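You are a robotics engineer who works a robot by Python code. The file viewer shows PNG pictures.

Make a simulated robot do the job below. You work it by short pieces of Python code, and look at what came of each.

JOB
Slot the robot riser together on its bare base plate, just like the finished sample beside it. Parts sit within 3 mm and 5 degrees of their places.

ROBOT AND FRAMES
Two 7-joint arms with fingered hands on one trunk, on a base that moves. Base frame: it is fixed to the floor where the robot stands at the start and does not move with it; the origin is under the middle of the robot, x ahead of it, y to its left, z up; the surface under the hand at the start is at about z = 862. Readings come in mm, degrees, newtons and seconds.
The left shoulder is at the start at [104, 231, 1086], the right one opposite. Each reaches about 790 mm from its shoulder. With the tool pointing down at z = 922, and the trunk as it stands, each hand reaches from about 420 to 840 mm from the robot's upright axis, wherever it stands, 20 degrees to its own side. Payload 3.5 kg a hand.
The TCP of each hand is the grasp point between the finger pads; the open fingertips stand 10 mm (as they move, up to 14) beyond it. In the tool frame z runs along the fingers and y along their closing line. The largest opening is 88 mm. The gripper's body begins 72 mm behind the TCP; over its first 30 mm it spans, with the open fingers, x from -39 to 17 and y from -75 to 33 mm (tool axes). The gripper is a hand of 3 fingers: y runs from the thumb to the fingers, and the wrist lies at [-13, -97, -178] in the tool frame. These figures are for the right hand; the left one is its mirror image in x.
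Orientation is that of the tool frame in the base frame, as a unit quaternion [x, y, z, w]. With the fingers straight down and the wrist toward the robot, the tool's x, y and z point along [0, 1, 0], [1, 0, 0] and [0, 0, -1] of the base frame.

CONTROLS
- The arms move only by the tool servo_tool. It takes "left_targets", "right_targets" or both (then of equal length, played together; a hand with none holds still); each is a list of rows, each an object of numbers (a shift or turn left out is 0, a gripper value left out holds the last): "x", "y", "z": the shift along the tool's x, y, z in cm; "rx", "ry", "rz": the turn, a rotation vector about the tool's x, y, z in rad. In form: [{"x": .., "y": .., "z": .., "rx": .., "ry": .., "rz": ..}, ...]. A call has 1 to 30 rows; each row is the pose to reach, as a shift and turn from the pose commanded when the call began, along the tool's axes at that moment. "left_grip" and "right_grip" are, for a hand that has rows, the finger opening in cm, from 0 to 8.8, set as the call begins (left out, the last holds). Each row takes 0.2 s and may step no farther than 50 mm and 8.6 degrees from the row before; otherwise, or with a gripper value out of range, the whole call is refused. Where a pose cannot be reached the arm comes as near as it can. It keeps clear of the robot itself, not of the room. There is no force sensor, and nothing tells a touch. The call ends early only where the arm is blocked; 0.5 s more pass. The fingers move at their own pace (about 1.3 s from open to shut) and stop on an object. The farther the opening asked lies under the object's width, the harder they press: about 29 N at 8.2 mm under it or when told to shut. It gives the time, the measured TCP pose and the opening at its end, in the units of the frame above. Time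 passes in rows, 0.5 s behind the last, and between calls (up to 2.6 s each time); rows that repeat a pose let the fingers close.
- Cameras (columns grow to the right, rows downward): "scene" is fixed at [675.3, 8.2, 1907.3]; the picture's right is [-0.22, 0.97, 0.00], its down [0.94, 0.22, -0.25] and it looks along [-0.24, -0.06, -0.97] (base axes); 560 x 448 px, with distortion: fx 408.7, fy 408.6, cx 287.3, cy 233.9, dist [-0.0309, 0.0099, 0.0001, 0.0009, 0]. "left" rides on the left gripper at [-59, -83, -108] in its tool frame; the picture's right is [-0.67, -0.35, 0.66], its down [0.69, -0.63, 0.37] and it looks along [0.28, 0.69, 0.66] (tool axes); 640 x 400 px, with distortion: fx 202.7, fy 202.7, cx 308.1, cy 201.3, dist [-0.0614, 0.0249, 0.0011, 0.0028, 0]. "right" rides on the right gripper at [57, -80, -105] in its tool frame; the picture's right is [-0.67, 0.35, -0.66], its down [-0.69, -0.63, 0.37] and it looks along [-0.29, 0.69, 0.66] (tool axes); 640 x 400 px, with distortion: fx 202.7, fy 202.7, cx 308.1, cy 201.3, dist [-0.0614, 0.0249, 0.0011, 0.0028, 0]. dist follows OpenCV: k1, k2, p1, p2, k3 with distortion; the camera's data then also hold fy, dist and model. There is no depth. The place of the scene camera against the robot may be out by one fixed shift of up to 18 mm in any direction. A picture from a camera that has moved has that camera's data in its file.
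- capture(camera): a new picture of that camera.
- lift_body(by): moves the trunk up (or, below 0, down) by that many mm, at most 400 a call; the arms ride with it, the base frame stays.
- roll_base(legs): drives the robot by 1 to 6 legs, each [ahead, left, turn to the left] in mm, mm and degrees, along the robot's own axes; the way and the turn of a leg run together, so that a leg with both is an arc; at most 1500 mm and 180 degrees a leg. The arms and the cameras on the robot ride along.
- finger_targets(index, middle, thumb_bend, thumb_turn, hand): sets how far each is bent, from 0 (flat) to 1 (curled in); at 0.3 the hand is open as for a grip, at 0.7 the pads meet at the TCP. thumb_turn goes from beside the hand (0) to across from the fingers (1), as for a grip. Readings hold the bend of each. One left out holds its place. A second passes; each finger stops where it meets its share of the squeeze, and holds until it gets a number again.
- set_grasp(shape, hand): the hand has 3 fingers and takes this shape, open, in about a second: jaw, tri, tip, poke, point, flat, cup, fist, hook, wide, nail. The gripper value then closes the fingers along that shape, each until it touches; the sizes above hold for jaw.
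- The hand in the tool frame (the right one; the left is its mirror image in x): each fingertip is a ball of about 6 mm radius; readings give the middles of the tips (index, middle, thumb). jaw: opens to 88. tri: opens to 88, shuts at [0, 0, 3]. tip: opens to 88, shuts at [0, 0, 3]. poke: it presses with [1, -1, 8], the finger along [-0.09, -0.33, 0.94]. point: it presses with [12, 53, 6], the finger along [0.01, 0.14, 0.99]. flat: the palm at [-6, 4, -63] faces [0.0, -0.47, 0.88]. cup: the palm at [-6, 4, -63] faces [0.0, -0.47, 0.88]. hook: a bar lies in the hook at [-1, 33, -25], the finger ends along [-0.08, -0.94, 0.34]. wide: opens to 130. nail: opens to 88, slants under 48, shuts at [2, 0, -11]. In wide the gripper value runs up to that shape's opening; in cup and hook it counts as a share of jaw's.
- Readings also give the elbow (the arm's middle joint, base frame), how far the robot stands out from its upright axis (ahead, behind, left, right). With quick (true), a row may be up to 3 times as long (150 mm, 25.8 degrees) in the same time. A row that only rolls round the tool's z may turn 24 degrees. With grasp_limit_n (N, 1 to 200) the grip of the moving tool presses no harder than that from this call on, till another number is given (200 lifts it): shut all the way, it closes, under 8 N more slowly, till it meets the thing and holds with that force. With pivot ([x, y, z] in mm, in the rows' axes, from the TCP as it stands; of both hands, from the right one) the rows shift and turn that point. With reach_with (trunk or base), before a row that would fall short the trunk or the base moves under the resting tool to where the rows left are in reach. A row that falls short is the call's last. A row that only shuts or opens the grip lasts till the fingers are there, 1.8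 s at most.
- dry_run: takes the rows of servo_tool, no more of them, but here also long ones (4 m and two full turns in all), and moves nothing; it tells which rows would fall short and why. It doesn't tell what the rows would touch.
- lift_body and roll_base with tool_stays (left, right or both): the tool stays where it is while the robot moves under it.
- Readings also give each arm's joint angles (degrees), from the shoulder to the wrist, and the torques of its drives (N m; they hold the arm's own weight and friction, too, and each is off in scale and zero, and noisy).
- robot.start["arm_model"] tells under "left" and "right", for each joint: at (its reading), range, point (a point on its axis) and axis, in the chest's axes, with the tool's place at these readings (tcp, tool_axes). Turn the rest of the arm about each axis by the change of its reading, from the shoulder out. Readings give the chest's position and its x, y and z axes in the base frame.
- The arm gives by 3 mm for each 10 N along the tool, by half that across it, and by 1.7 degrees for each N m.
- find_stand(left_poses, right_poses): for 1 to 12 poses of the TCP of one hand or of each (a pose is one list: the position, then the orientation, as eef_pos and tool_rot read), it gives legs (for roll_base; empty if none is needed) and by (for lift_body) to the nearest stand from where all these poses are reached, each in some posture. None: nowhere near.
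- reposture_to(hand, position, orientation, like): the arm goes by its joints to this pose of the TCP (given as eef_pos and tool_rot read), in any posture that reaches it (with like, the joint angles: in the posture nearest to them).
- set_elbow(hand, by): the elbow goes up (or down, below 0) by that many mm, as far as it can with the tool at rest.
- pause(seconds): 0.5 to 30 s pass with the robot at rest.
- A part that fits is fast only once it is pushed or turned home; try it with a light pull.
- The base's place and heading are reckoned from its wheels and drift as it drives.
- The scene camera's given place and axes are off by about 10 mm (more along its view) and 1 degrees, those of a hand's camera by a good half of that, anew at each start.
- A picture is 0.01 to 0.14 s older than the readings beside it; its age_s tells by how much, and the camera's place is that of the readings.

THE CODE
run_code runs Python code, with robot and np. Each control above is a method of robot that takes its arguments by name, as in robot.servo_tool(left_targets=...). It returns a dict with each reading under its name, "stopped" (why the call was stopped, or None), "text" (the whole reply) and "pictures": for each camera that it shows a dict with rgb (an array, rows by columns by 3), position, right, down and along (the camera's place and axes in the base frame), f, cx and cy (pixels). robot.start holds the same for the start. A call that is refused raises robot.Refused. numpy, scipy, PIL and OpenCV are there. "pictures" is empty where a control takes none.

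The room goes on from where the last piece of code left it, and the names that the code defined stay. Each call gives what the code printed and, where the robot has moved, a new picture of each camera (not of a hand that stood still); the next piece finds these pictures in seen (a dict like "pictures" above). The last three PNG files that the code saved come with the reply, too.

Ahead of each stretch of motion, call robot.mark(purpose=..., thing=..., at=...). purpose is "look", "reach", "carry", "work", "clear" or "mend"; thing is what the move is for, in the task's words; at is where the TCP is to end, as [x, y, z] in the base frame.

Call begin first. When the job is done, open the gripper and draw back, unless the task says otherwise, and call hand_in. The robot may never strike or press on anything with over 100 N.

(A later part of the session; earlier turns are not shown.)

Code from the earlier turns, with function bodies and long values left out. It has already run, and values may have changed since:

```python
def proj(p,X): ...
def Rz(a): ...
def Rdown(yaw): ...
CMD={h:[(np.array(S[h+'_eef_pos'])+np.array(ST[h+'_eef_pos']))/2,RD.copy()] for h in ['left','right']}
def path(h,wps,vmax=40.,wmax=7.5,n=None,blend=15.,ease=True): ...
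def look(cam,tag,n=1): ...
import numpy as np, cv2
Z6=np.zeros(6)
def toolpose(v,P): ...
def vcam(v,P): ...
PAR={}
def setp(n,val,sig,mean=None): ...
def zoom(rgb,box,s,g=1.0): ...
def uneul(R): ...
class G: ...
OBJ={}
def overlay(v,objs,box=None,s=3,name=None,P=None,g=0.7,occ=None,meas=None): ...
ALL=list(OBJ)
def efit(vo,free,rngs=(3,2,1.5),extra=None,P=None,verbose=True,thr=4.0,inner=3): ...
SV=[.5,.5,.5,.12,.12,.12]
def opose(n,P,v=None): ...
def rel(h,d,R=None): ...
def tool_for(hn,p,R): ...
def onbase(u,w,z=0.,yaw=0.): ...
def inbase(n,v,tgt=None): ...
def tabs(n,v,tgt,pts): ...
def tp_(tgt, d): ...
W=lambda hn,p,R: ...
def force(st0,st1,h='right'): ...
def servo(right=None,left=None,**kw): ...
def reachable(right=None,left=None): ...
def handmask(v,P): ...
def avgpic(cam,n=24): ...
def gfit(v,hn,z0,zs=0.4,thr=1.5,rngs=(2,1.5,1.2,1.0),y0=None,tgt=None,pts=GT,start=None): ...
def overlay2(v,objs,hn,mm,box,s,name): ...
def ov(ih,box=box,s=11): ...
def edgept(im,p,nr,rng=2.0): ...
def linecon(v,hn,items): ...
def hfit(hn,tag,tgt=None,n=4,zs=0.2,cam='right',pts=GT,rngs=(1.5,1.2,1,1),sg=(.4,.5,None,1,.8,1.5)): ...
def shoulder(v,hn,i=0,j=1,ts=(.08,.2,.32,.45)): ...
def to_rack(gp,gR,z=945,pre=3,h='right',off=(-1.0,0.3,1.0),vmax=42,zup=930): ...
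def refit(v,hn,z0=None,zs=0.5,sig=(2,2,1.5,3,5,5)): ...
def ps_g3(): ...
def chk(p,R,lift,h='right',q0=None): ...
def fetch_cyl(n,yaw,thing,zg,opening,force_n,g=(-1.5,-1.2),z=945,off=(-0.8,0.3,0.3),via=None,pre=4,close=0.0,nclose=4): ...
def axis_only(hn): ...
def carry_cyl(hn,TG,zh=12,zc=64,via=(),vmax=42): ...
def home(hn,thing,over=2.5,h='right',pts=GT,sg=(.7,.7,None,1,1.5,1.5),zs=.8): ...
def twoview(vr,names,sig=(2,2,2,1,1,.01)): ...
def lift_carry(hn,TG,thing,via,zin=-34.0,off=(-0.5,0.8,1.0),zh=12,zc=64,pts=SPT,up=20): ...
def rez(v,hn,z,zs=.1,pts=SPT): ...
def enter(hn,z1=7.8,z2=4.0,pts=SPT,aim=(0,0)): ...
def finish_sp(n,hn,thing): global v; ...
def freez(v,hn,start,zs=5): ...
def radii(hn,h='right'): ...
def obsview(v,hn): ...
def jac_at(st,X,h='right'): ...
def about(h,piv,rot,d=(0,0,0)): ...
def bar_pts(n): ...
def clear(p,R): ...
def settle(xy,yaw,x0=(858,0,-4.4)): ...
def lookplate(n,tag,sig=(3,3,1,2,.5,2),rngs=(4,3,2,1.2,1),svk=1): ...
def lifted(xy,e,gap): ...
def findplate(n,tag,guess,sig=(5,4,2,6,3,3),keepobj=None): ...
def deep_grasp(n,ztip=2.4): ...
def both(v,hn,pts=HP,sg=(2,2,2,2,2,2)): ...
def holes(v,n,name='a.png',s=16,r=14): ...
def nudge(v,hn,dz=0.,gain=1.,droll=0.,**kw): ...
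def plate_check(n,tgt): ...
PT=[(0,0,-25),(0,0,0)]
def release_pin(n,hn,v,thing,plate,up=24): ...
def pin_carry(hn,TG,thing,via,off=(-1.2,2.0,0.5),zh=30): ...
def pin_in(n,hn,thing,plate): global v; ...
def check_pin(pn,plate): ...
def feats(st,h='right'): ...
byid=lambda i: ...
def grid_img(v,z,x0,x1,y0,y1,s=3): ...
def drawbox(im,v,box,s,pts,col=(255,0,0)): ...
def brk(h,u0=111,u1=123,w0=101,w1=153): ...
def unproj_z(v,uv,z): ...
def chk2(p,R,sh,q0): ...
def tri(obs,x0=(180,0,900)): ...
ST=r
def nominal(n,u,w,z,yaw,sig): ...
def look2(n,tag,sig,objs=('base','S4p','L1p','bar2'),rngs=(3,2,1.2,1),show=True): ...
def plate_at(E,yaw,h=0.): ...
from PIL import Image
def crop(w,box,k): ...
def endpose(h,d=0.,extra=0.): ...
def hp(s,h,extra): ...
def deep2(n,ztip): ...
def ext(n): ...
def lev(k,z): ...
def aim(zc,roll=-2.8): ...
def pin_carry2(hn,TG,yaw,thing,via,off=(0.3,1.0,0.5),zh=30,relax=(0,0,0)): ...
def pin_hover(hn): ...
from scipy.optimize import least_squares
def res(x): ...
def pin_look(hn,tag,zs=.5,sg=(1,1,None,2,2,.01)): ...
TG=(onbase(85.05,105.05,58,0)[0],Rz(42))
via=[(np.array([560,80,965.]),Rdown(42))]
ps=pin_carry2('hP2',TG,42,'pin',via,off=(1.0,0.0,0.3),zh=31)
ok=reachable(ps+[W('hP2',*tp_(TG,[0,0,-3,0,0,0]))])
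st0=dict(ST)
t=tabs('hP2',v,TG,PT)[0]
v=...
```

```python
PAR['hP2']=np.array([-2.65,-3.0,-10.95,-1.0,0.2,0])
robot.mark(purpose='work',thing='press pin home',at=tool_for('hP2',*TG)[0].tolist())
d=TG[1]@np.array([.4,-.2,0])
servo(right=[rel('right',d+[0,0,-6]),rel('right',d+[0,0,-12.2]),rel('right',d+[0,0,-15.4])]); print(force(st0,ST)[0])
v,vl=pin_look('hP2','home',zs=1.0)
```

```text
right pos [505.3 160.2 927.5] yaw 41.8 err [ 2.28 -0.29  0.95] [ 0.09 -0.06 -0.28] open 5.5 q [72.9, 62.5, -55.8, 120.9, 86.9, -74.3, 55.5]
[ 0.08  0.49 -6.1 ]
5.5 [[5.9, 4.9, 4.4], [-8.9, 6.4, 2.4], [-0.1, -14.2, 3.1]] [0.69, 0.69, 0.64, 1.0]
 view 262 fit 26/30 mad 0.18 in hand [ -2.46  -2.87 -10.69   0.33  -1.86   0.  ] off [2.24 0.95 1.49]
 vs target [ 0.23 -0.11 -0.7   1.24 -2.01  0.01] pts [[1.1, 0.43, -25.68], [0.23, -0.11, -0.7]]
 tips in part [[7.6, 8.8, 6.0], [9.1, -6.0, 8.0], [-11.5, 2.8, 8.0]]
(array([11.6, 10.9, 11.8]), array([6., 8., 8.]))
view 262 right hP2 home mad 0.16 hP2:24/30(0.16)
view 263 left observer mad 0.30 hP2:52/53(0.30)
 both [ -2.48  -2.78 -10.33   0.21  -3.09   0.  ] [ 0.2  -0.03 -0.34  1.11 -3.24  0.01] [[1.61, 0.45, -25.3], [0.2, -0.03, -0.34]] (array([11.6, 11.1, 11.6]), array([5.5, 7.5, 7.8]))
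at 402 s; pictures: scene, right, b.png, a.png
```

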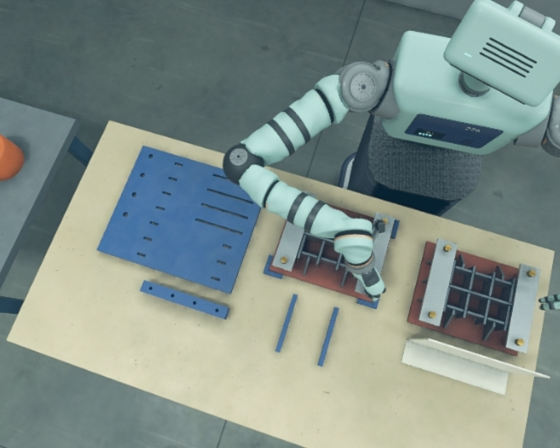

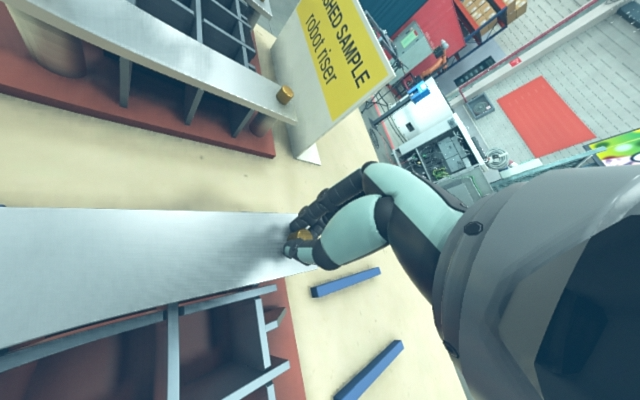

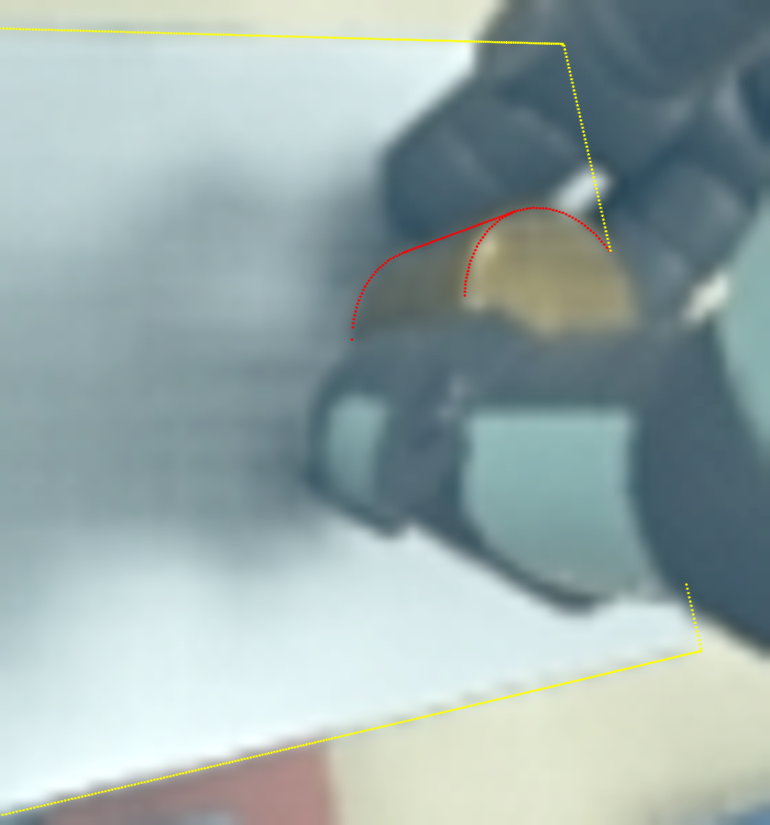

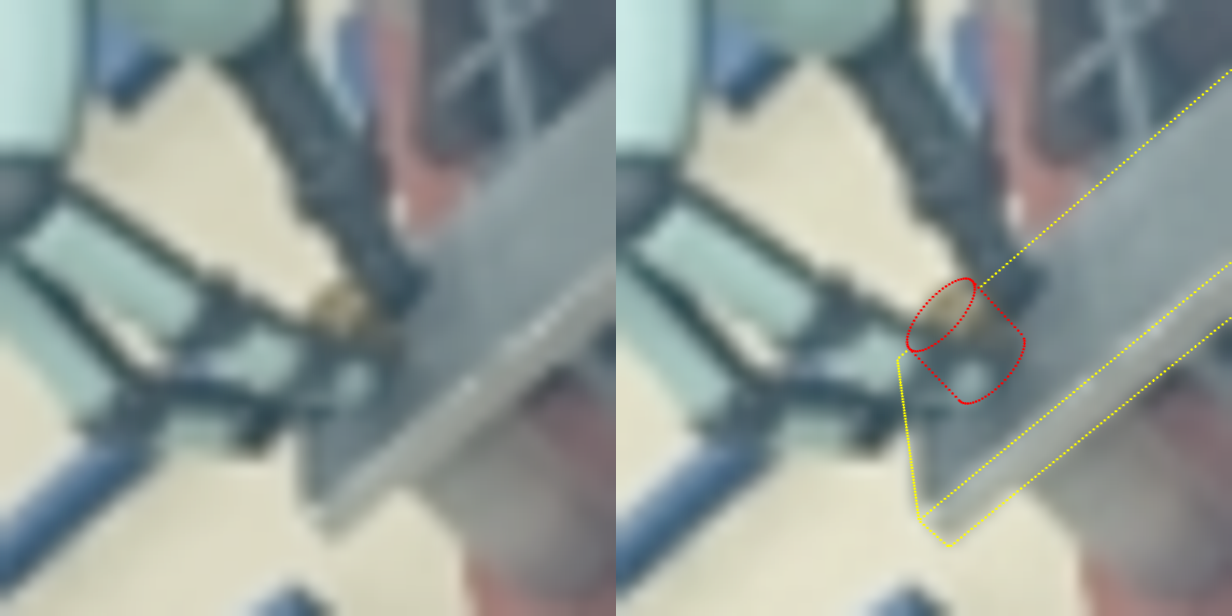

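```python
v=release_pin('P2','hP2',v,'pin','T2p',up=30)
```

```text
403.6 [[4.8, 19.6, 2.8], [-9.7, 19.4, 2.7], [0.0, -21.2, 3.2]]
view 264 right check P2p mad 0.18 P2p:43/44(0.10) T2p:322/325(0.18)
view 265 left observer mad 0.21 P2p:53/56(0.18) T2p:202/209(0.22)
P2p [ 84.61 105.16  57.97  -0.19  -0.03   4.68] [0.18 0.09 0.25]
T2p [ -0.13 104.41  49.87  -0.09   0.12   0.63] holes [[84.86, 105.34, 49.69], [-85.13, 103.47, 50.05]]
at 404 s; pictures: scene, right, a.png
```

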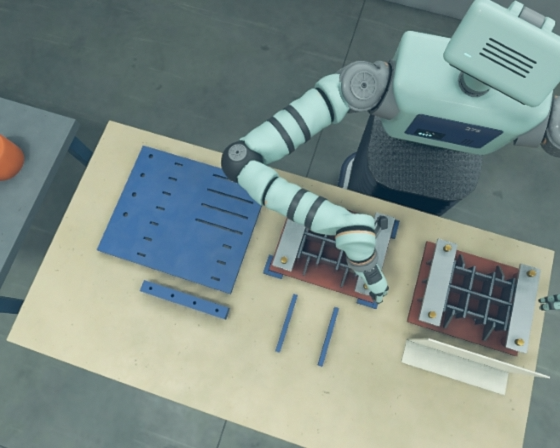

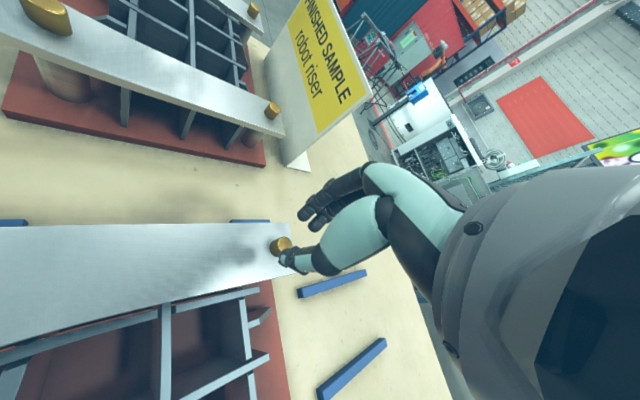

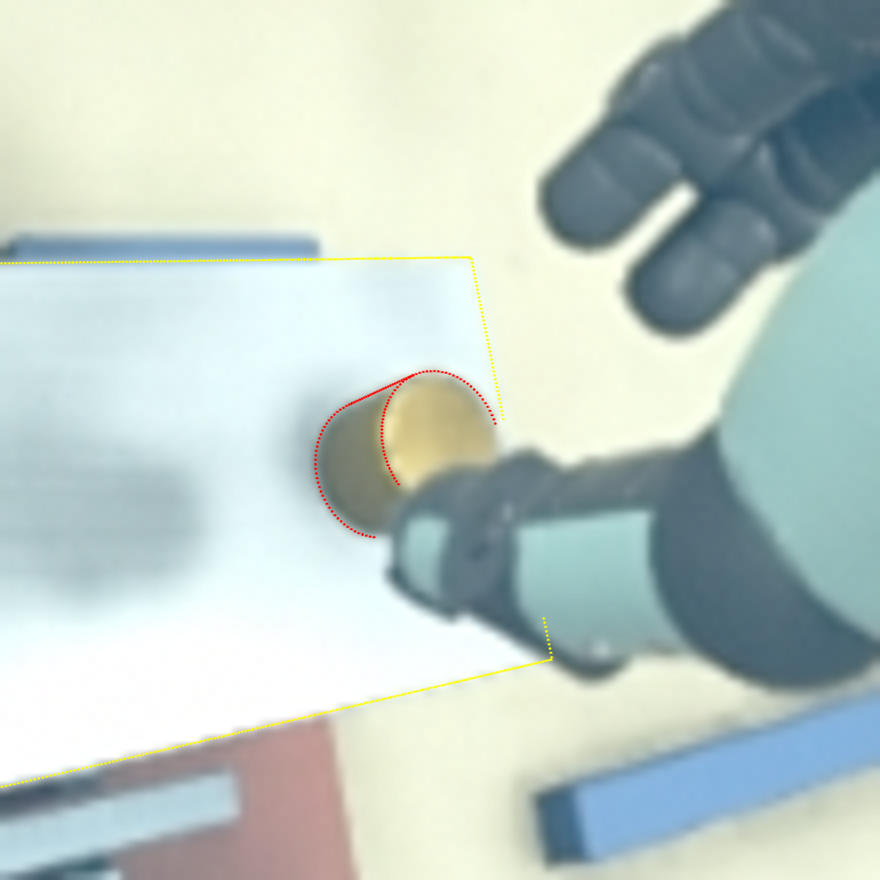

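```python
c=CMD['right']; end=(np.array([540,-200,1030.]),Rdown(70))
ps=path('right',[(c[0]+[3,-25,40],c[1]),end],vmax=45,blend=25); ok=reachable(ps); print(ok,len(ps))
if ok:
    robot.mark(purpose='clear',thing='robot riser',at=end[0].tolist())
    servo(right=ps,right_grip=8.8,grasp_limit_n=200)
    fs=avgpic('scene',10)[1]; fr=avgpic('right',8)[1]; fl=avgpic('left',8)[1]
    Image.fromarray(zoom(fs.clip(0,255).astype(np.uint8),(255,175,555,375),5,.8)).save('a.png')
    Image.fromarray(zoom(fr.clip(0,255).astype(np.uint8),(0,0,400,330),3,.8)).save('b.png')
    Image.fromarray(zoom(fl.clip(0,255).astype(np.uint8),(260,10,520,330),4,.8)).save('c.png')
```

```text
True 10
right pos [ 540.  -202.6 1029.9] yaw 70.0 err [ 0.  -2.6 -0.1] [ 0.68 -0.12 -0.04] open 82.4 q [66.0, 84.4, -36.8, 63.1, 159.6, -113.4, -32.2]
at 406 s; pictures: scene, right, a.png, b.png, c.png
```

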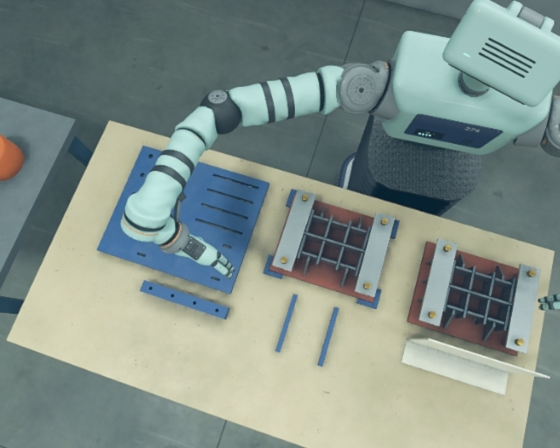

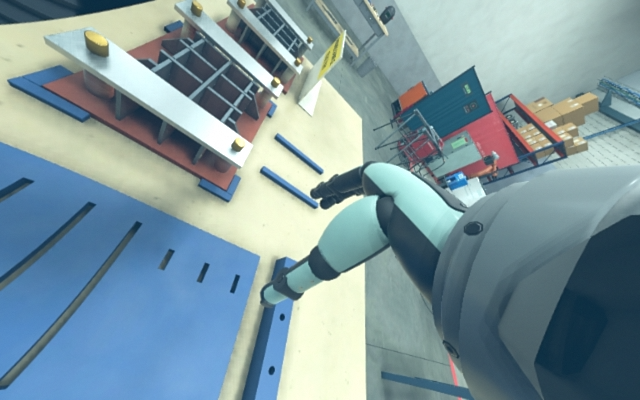

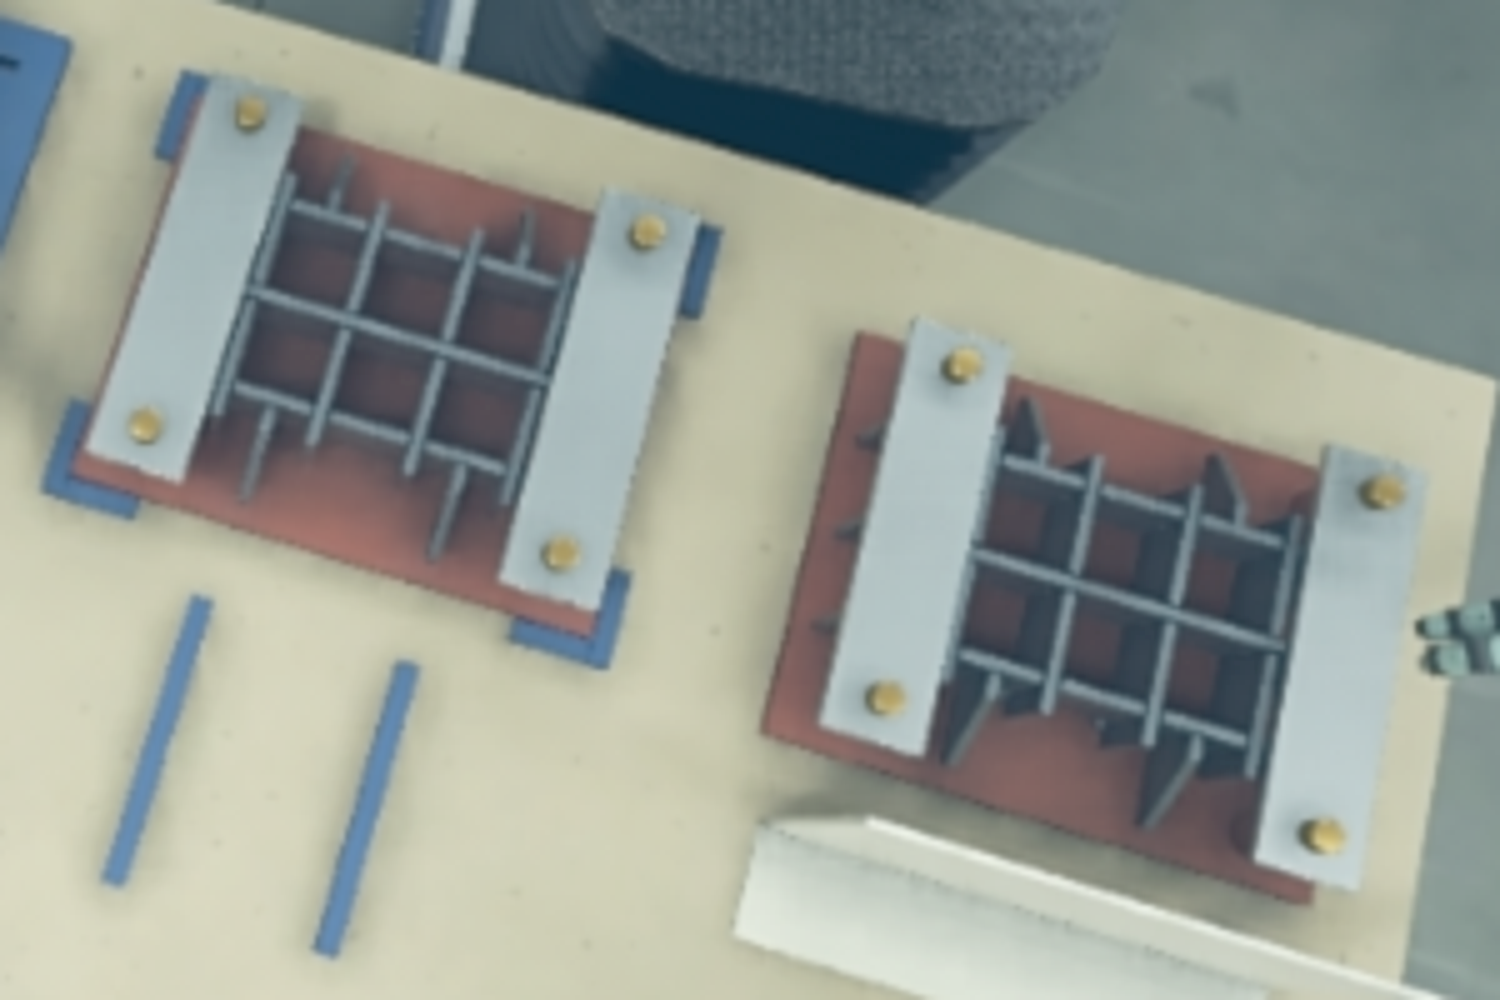

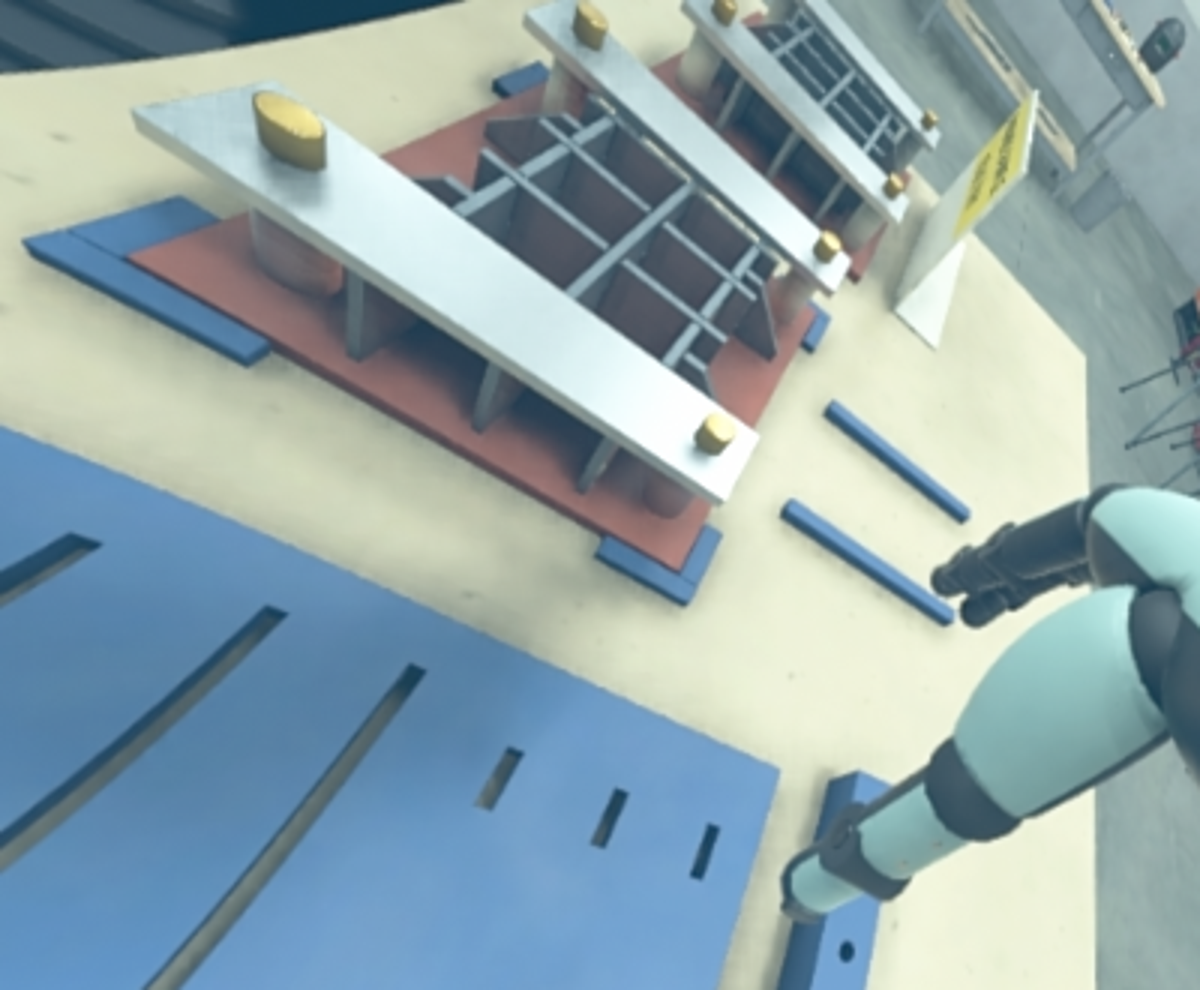

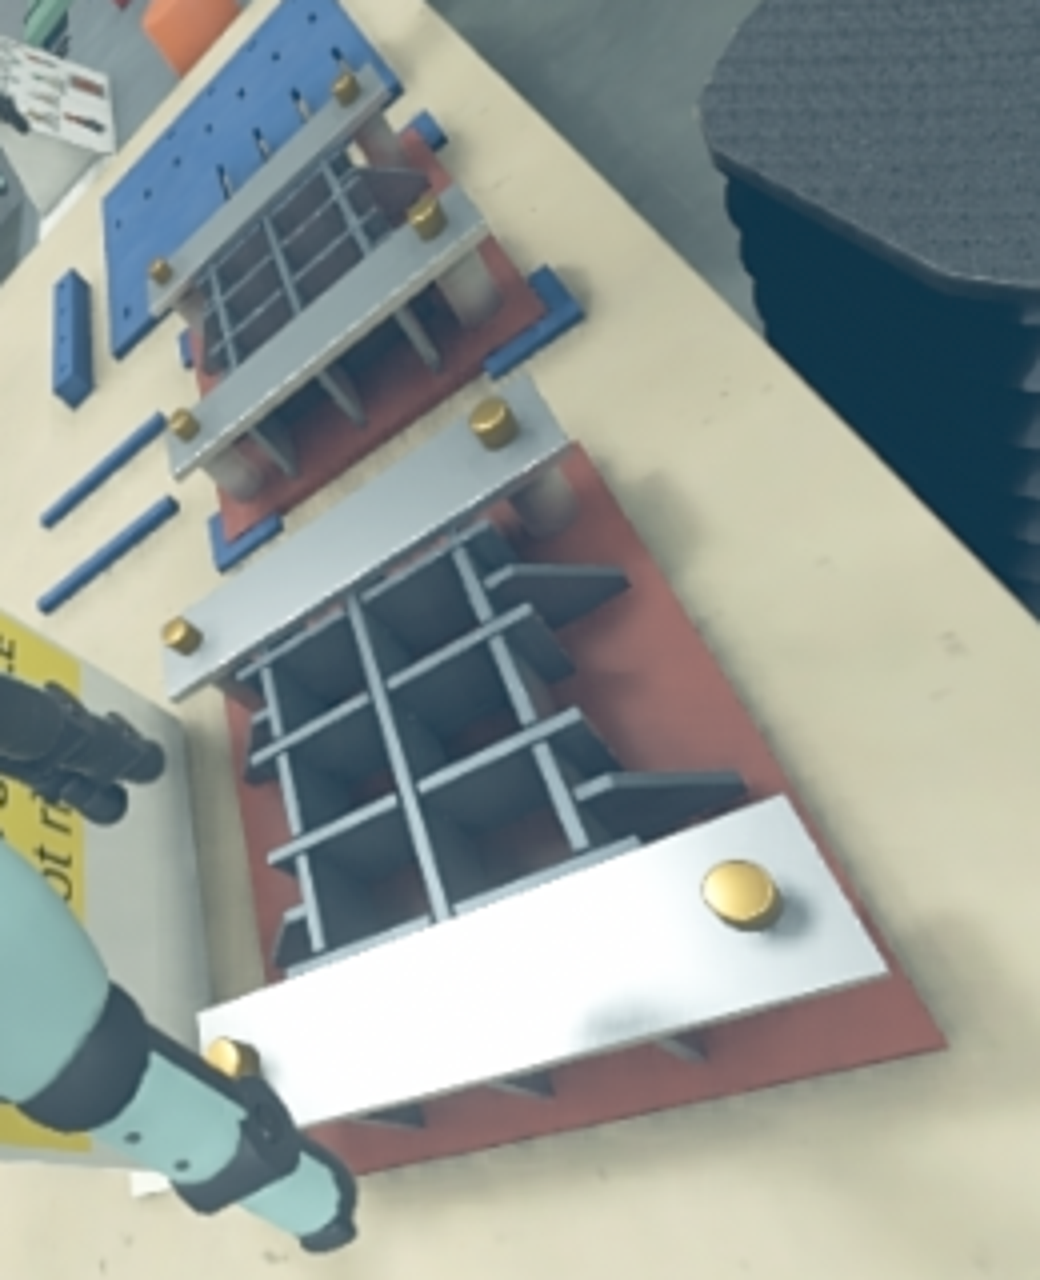

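```python
parts=[o for o in ALL if o.endswith('p')]; print(len(parts),parts)
vs=[]
for cam in ('right','left'):
    w=look(cam,'final'); w['fim']=avgpic(cam,10)[1]; setp('v%d'%w['id'],Z6,np.array(SV)*2); w['objs']=list(ALL); vs.append(w)
efit([(w,ALL,ALL) for w in vs],['v%d'%w['id'] for w in vs],rngs=(4,3,2,1.2),verbose=0)
old={n:PAR[n].copy() for n in parts}
for n in parts: setp(n,PAR[n],[1,1,1,1,1,1 if n[0] in 'LCGT' else .01])
for n in parts:
    try:
        M=efit([(w,[n],ALL) for w in vs],[n],rngs=(1.5,1.2,1),verbose=0)
        print(n,np.round(inbase(n,vs[0]),1),'change',np.round(PAR[n]-old[n],1)[:3])
    except Exception as e: print(n,'ERR',e)
overlay(vs[0],['base']+parts,(0,0,320,220),4,'a.png',occ=ALL)
# the same layout on the sample
Pb,Rb=opose('base',PAR); print([k for k in PAR if 'samp' in k.lower() or k.startswith('sm')][:10], [k for k in OBJ])
```

```text
21 ['L1p', 'L3p', 'C4p', 'C3p', 'C2p', 'C1p', 'L2p', 'G4p', 'G1p', 'G2p', 'G3p', 'S4p', 'S3p', 'S2p', 'S1p', 'T1p', 'P4p', 'P3p', 'T2p', 'P1p', 'P2p']
L1p [50.  -0.3  0.1 -0.1 -0.2 -0.1] change [-0.5  0.1  0.1]
L3p [-49.9  -0.9   0.2  -0.1   0.1   0. ] change [-0.  -0.5  0.2]
C4p [ 0.7 75.5  0.4 -0.9  0.3 90. ] change [0.7 1.  0.3]
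C3p [ 0.4 24.4  0.3  0.2 -0.4 90.2] change [ 0.1 -0.   0.1]
C2p [  0.4 -25.3   0.1  -0.3  -0.3  89.5] change [ 0.3  0.2 -0. ]
C1p [  0.2 -75.6   0.   -0.1  -0.   89.7] change [ 0.2 -0.1 -0. ]
L2p [-0.1 -0.2  0.2  0.1  0.1 -0.1] change [-0.2  0.1  0.2]
G4p [ 72.7 -49.5   0.1   0.3   0.1  90. ] change [0.3 0.5 0.1]
G1p [-73.1  49.9   0.3   0.4   0.2 -89.6] change [-0.3  0.2  0.3]
G2p [-73.4 -50.1   0.1   0.1   0.2 -90. ] change [-0.9  0.   0.1]
G3p [72.5 50.2  0.2 -0.1 -0.1 90.1] change [-0.   0.2  0.2]
S4p [ 84.7 105.   -0.7   0.3   0.1 109.1] change [-0.2 -0.  -0.9]
S3p [-84.3 104.9  -0.1  -0.7   0.1  75.1] change [ 0.1  0.4 -0.4]
S2p [  84.9 -105.2    0.2   -0.3   -0.2   86.2] change [-0.1 -0.1 -0.1]
S1p [ -84.3 -105.     0.5   -1.1   -0.3  110.5] change [ 0.6 -0.3  0.4]
T1p [   0.3 -105.4   50.     0.     0.1  179.6] change [-0.   0.   0.2]
P4p [  85.6 -105.    57.1   -0.9    0.2    4.7] change [-0.   0.1 -0.8]
P3p [ -84.3 -104.5   58.3   -0.8    0.3    4.7] change [ 0.3 -0.5  0.2]
T2p [ -0.  104.8  50.    0.3   0.2   0.6] change [0.1 0.4 0.1]
P1p [-84.3 104.9  57.5   0.1   0.3   4.7] change [-0.1  0.9 -0.1]
P2p [ 84.7 105.1  58.   -0.2  -0.1   4.7] change [ 0.1 -0.1 -0. ]
[] ['base', 'rack', 'hold', 'L1', 'L2', 'L3', 'C4', 'C3', 'C2', 'C1', 'G4', 'G3', 'G2', 'G1', 'S1', 'S2', 'S3', 'S4', 'P1', 'P2', 'P3', 'P4', 'T1', 'T2', 'bar1', 'bar2', 'hL1', 'L1p', 'h10', 'h11', 'h13', 'h14', 'h16', 'h20', 'h24', 'hL3', 'L3p', 'hC4', 'C4p', 'hC3', 'C3p', 'hC2', 'C2p', 'hC1', 'C1p', 'L1p_25', 'L1p_26', 'L1p_29', 'L1p_41', 'L3p_41', 'L1p_42', 'L3p_42', 'L1p_47', 'L3p_47', 'L1p_48', 'L3p_48', 'L1p_62', 'L3p_62', 'C4p_62', 'L1p_63', 'L3p_63', 'C4p_63', 'L1p_70', 'L3p_70', 'C4p_70', 'C3p_70', 'L1p_71', 'L3p_71', 'C4p_71', 'C3p_71', 'L1p_77', 'L3p_77', 'C4p_77', 'C3p_77', 'C2p_77', 'L1p_78',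 'L3p_78', 'C4p_78', 'C3p_78', 'C2p_78', 'L1p_80', 'L3p_80', 'C4p_80', 'C3p_80', 'C2p_80', 'L1p_81', 'L3p_81', 'C4p_81', 'C3p_81', 'C2p_81', 'L1p_85', 'L3p_85', 'C4p_85', 'C3p_85', 'C2p_85', 'C1p_85', 'h29', 'h47', 'h48', 'h80', 'h81', 'hL2', 'L2p', 'hG4', 'G4p', 'hG1', 'G1p', 'hG2', 'G2p', 'hG3', 'G3p', 'hS4', 'S4p', 'hS3', 'S3p', 'hS2', 'S2p', 'hS1', 'S1p', 'hT1', 'T1p', 'hP4', 'P4p', 'hP3', 'P3p', 'hT2', 'T2p', 'hP1', 'P1p', 'hP2', 'P2p']
at 406 s; pictures: a.png
```

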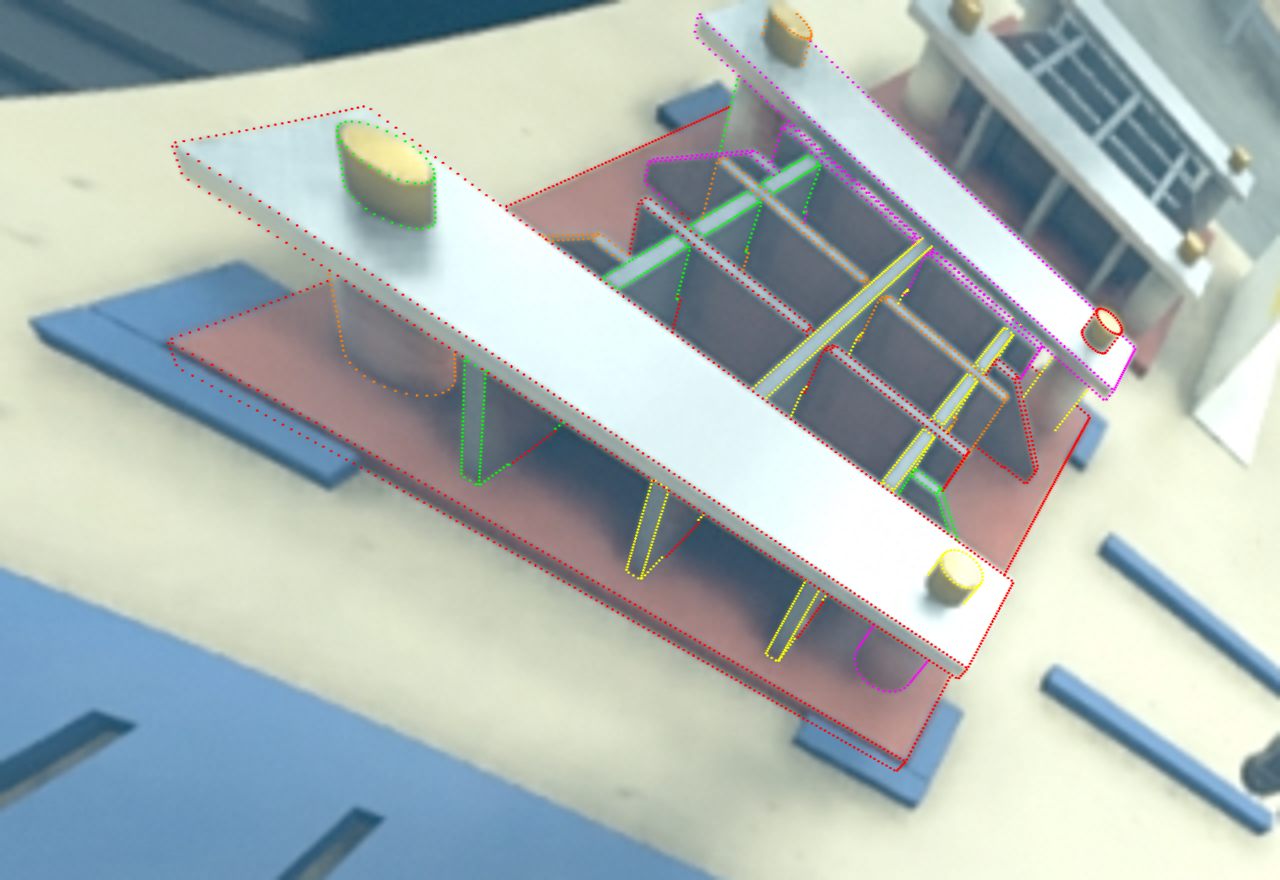

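```python
w=vs[1]; cam=vcam(w,PAR)
px=np.array([(490,413),(178,632),(740,890),(230,1053)])/4+[259.5,9.5]; uv=np.array([(-85,-105,71.5),(85,-105,71.5),(-85,105,71.5),(85,105,71.5)])
r=least_squares(lambda x:np.concatenate([proj(cam,np.r_[x[0],x[1],x[3]]+Rz(x[2])@u)[0]-p for u,p in zip(uv,px)]),[430,420,-5,860]); print(r.x,r.fun.round(1))
Pb,Rb=opose('base',PAR); Ps=np.array([r.x[0],r.x[1],r.x[3]]); Rs=Rz(r.x[2]); names=[]
for n in ['base']+parts:
    p,R=opose(n,PAR); sn='s_'+n; OBJ[sn]=OBJ[n]; setp(sn,np.r_[Ps+Rs@Rb.T@(p-Pb),uneul(Rs@Rb.T@R)],[1]*6); names.append(sn)
overlay(w,names,(290,90,510,320),5,'a.png',occ=names)
print(ST['right_opening'],ST['left_opening'],ST['right_eef_pos'],ST['left_eef_pos'])
```

```text
[461.36 430.93  -4.81 857.17] [ 0.6  0.7  0.3 -0.4 -0.1 -0.7 -0.6  0.8]
82.4 87.7 [540.0, -202.6, 1029.9] [466.7, 549.7, 1051.5]
at 406 s; pictures: a.png
```

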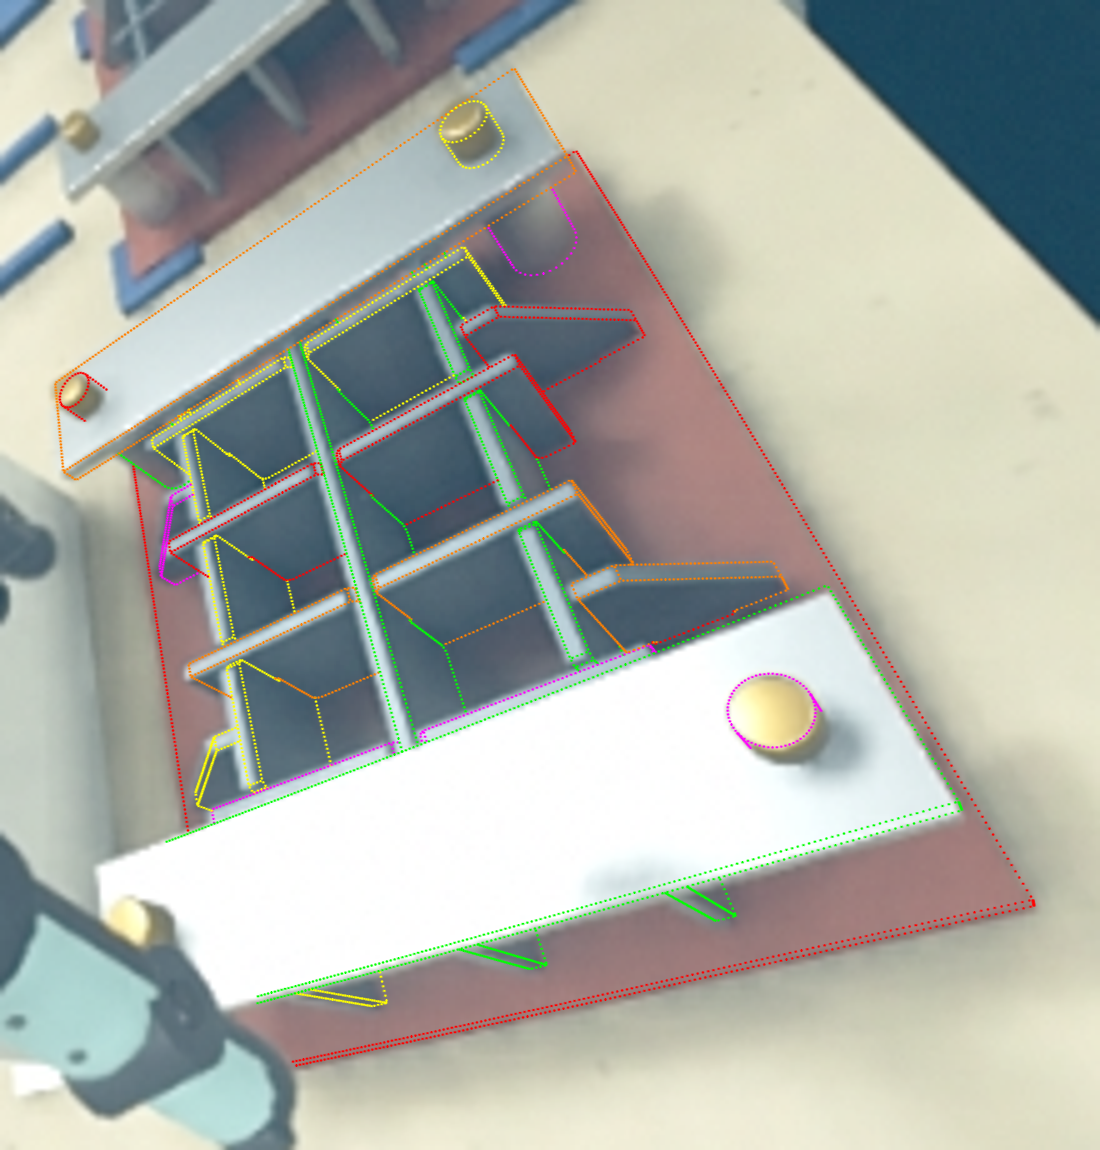

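Request:
hand_in()

```text
Handed in.
```

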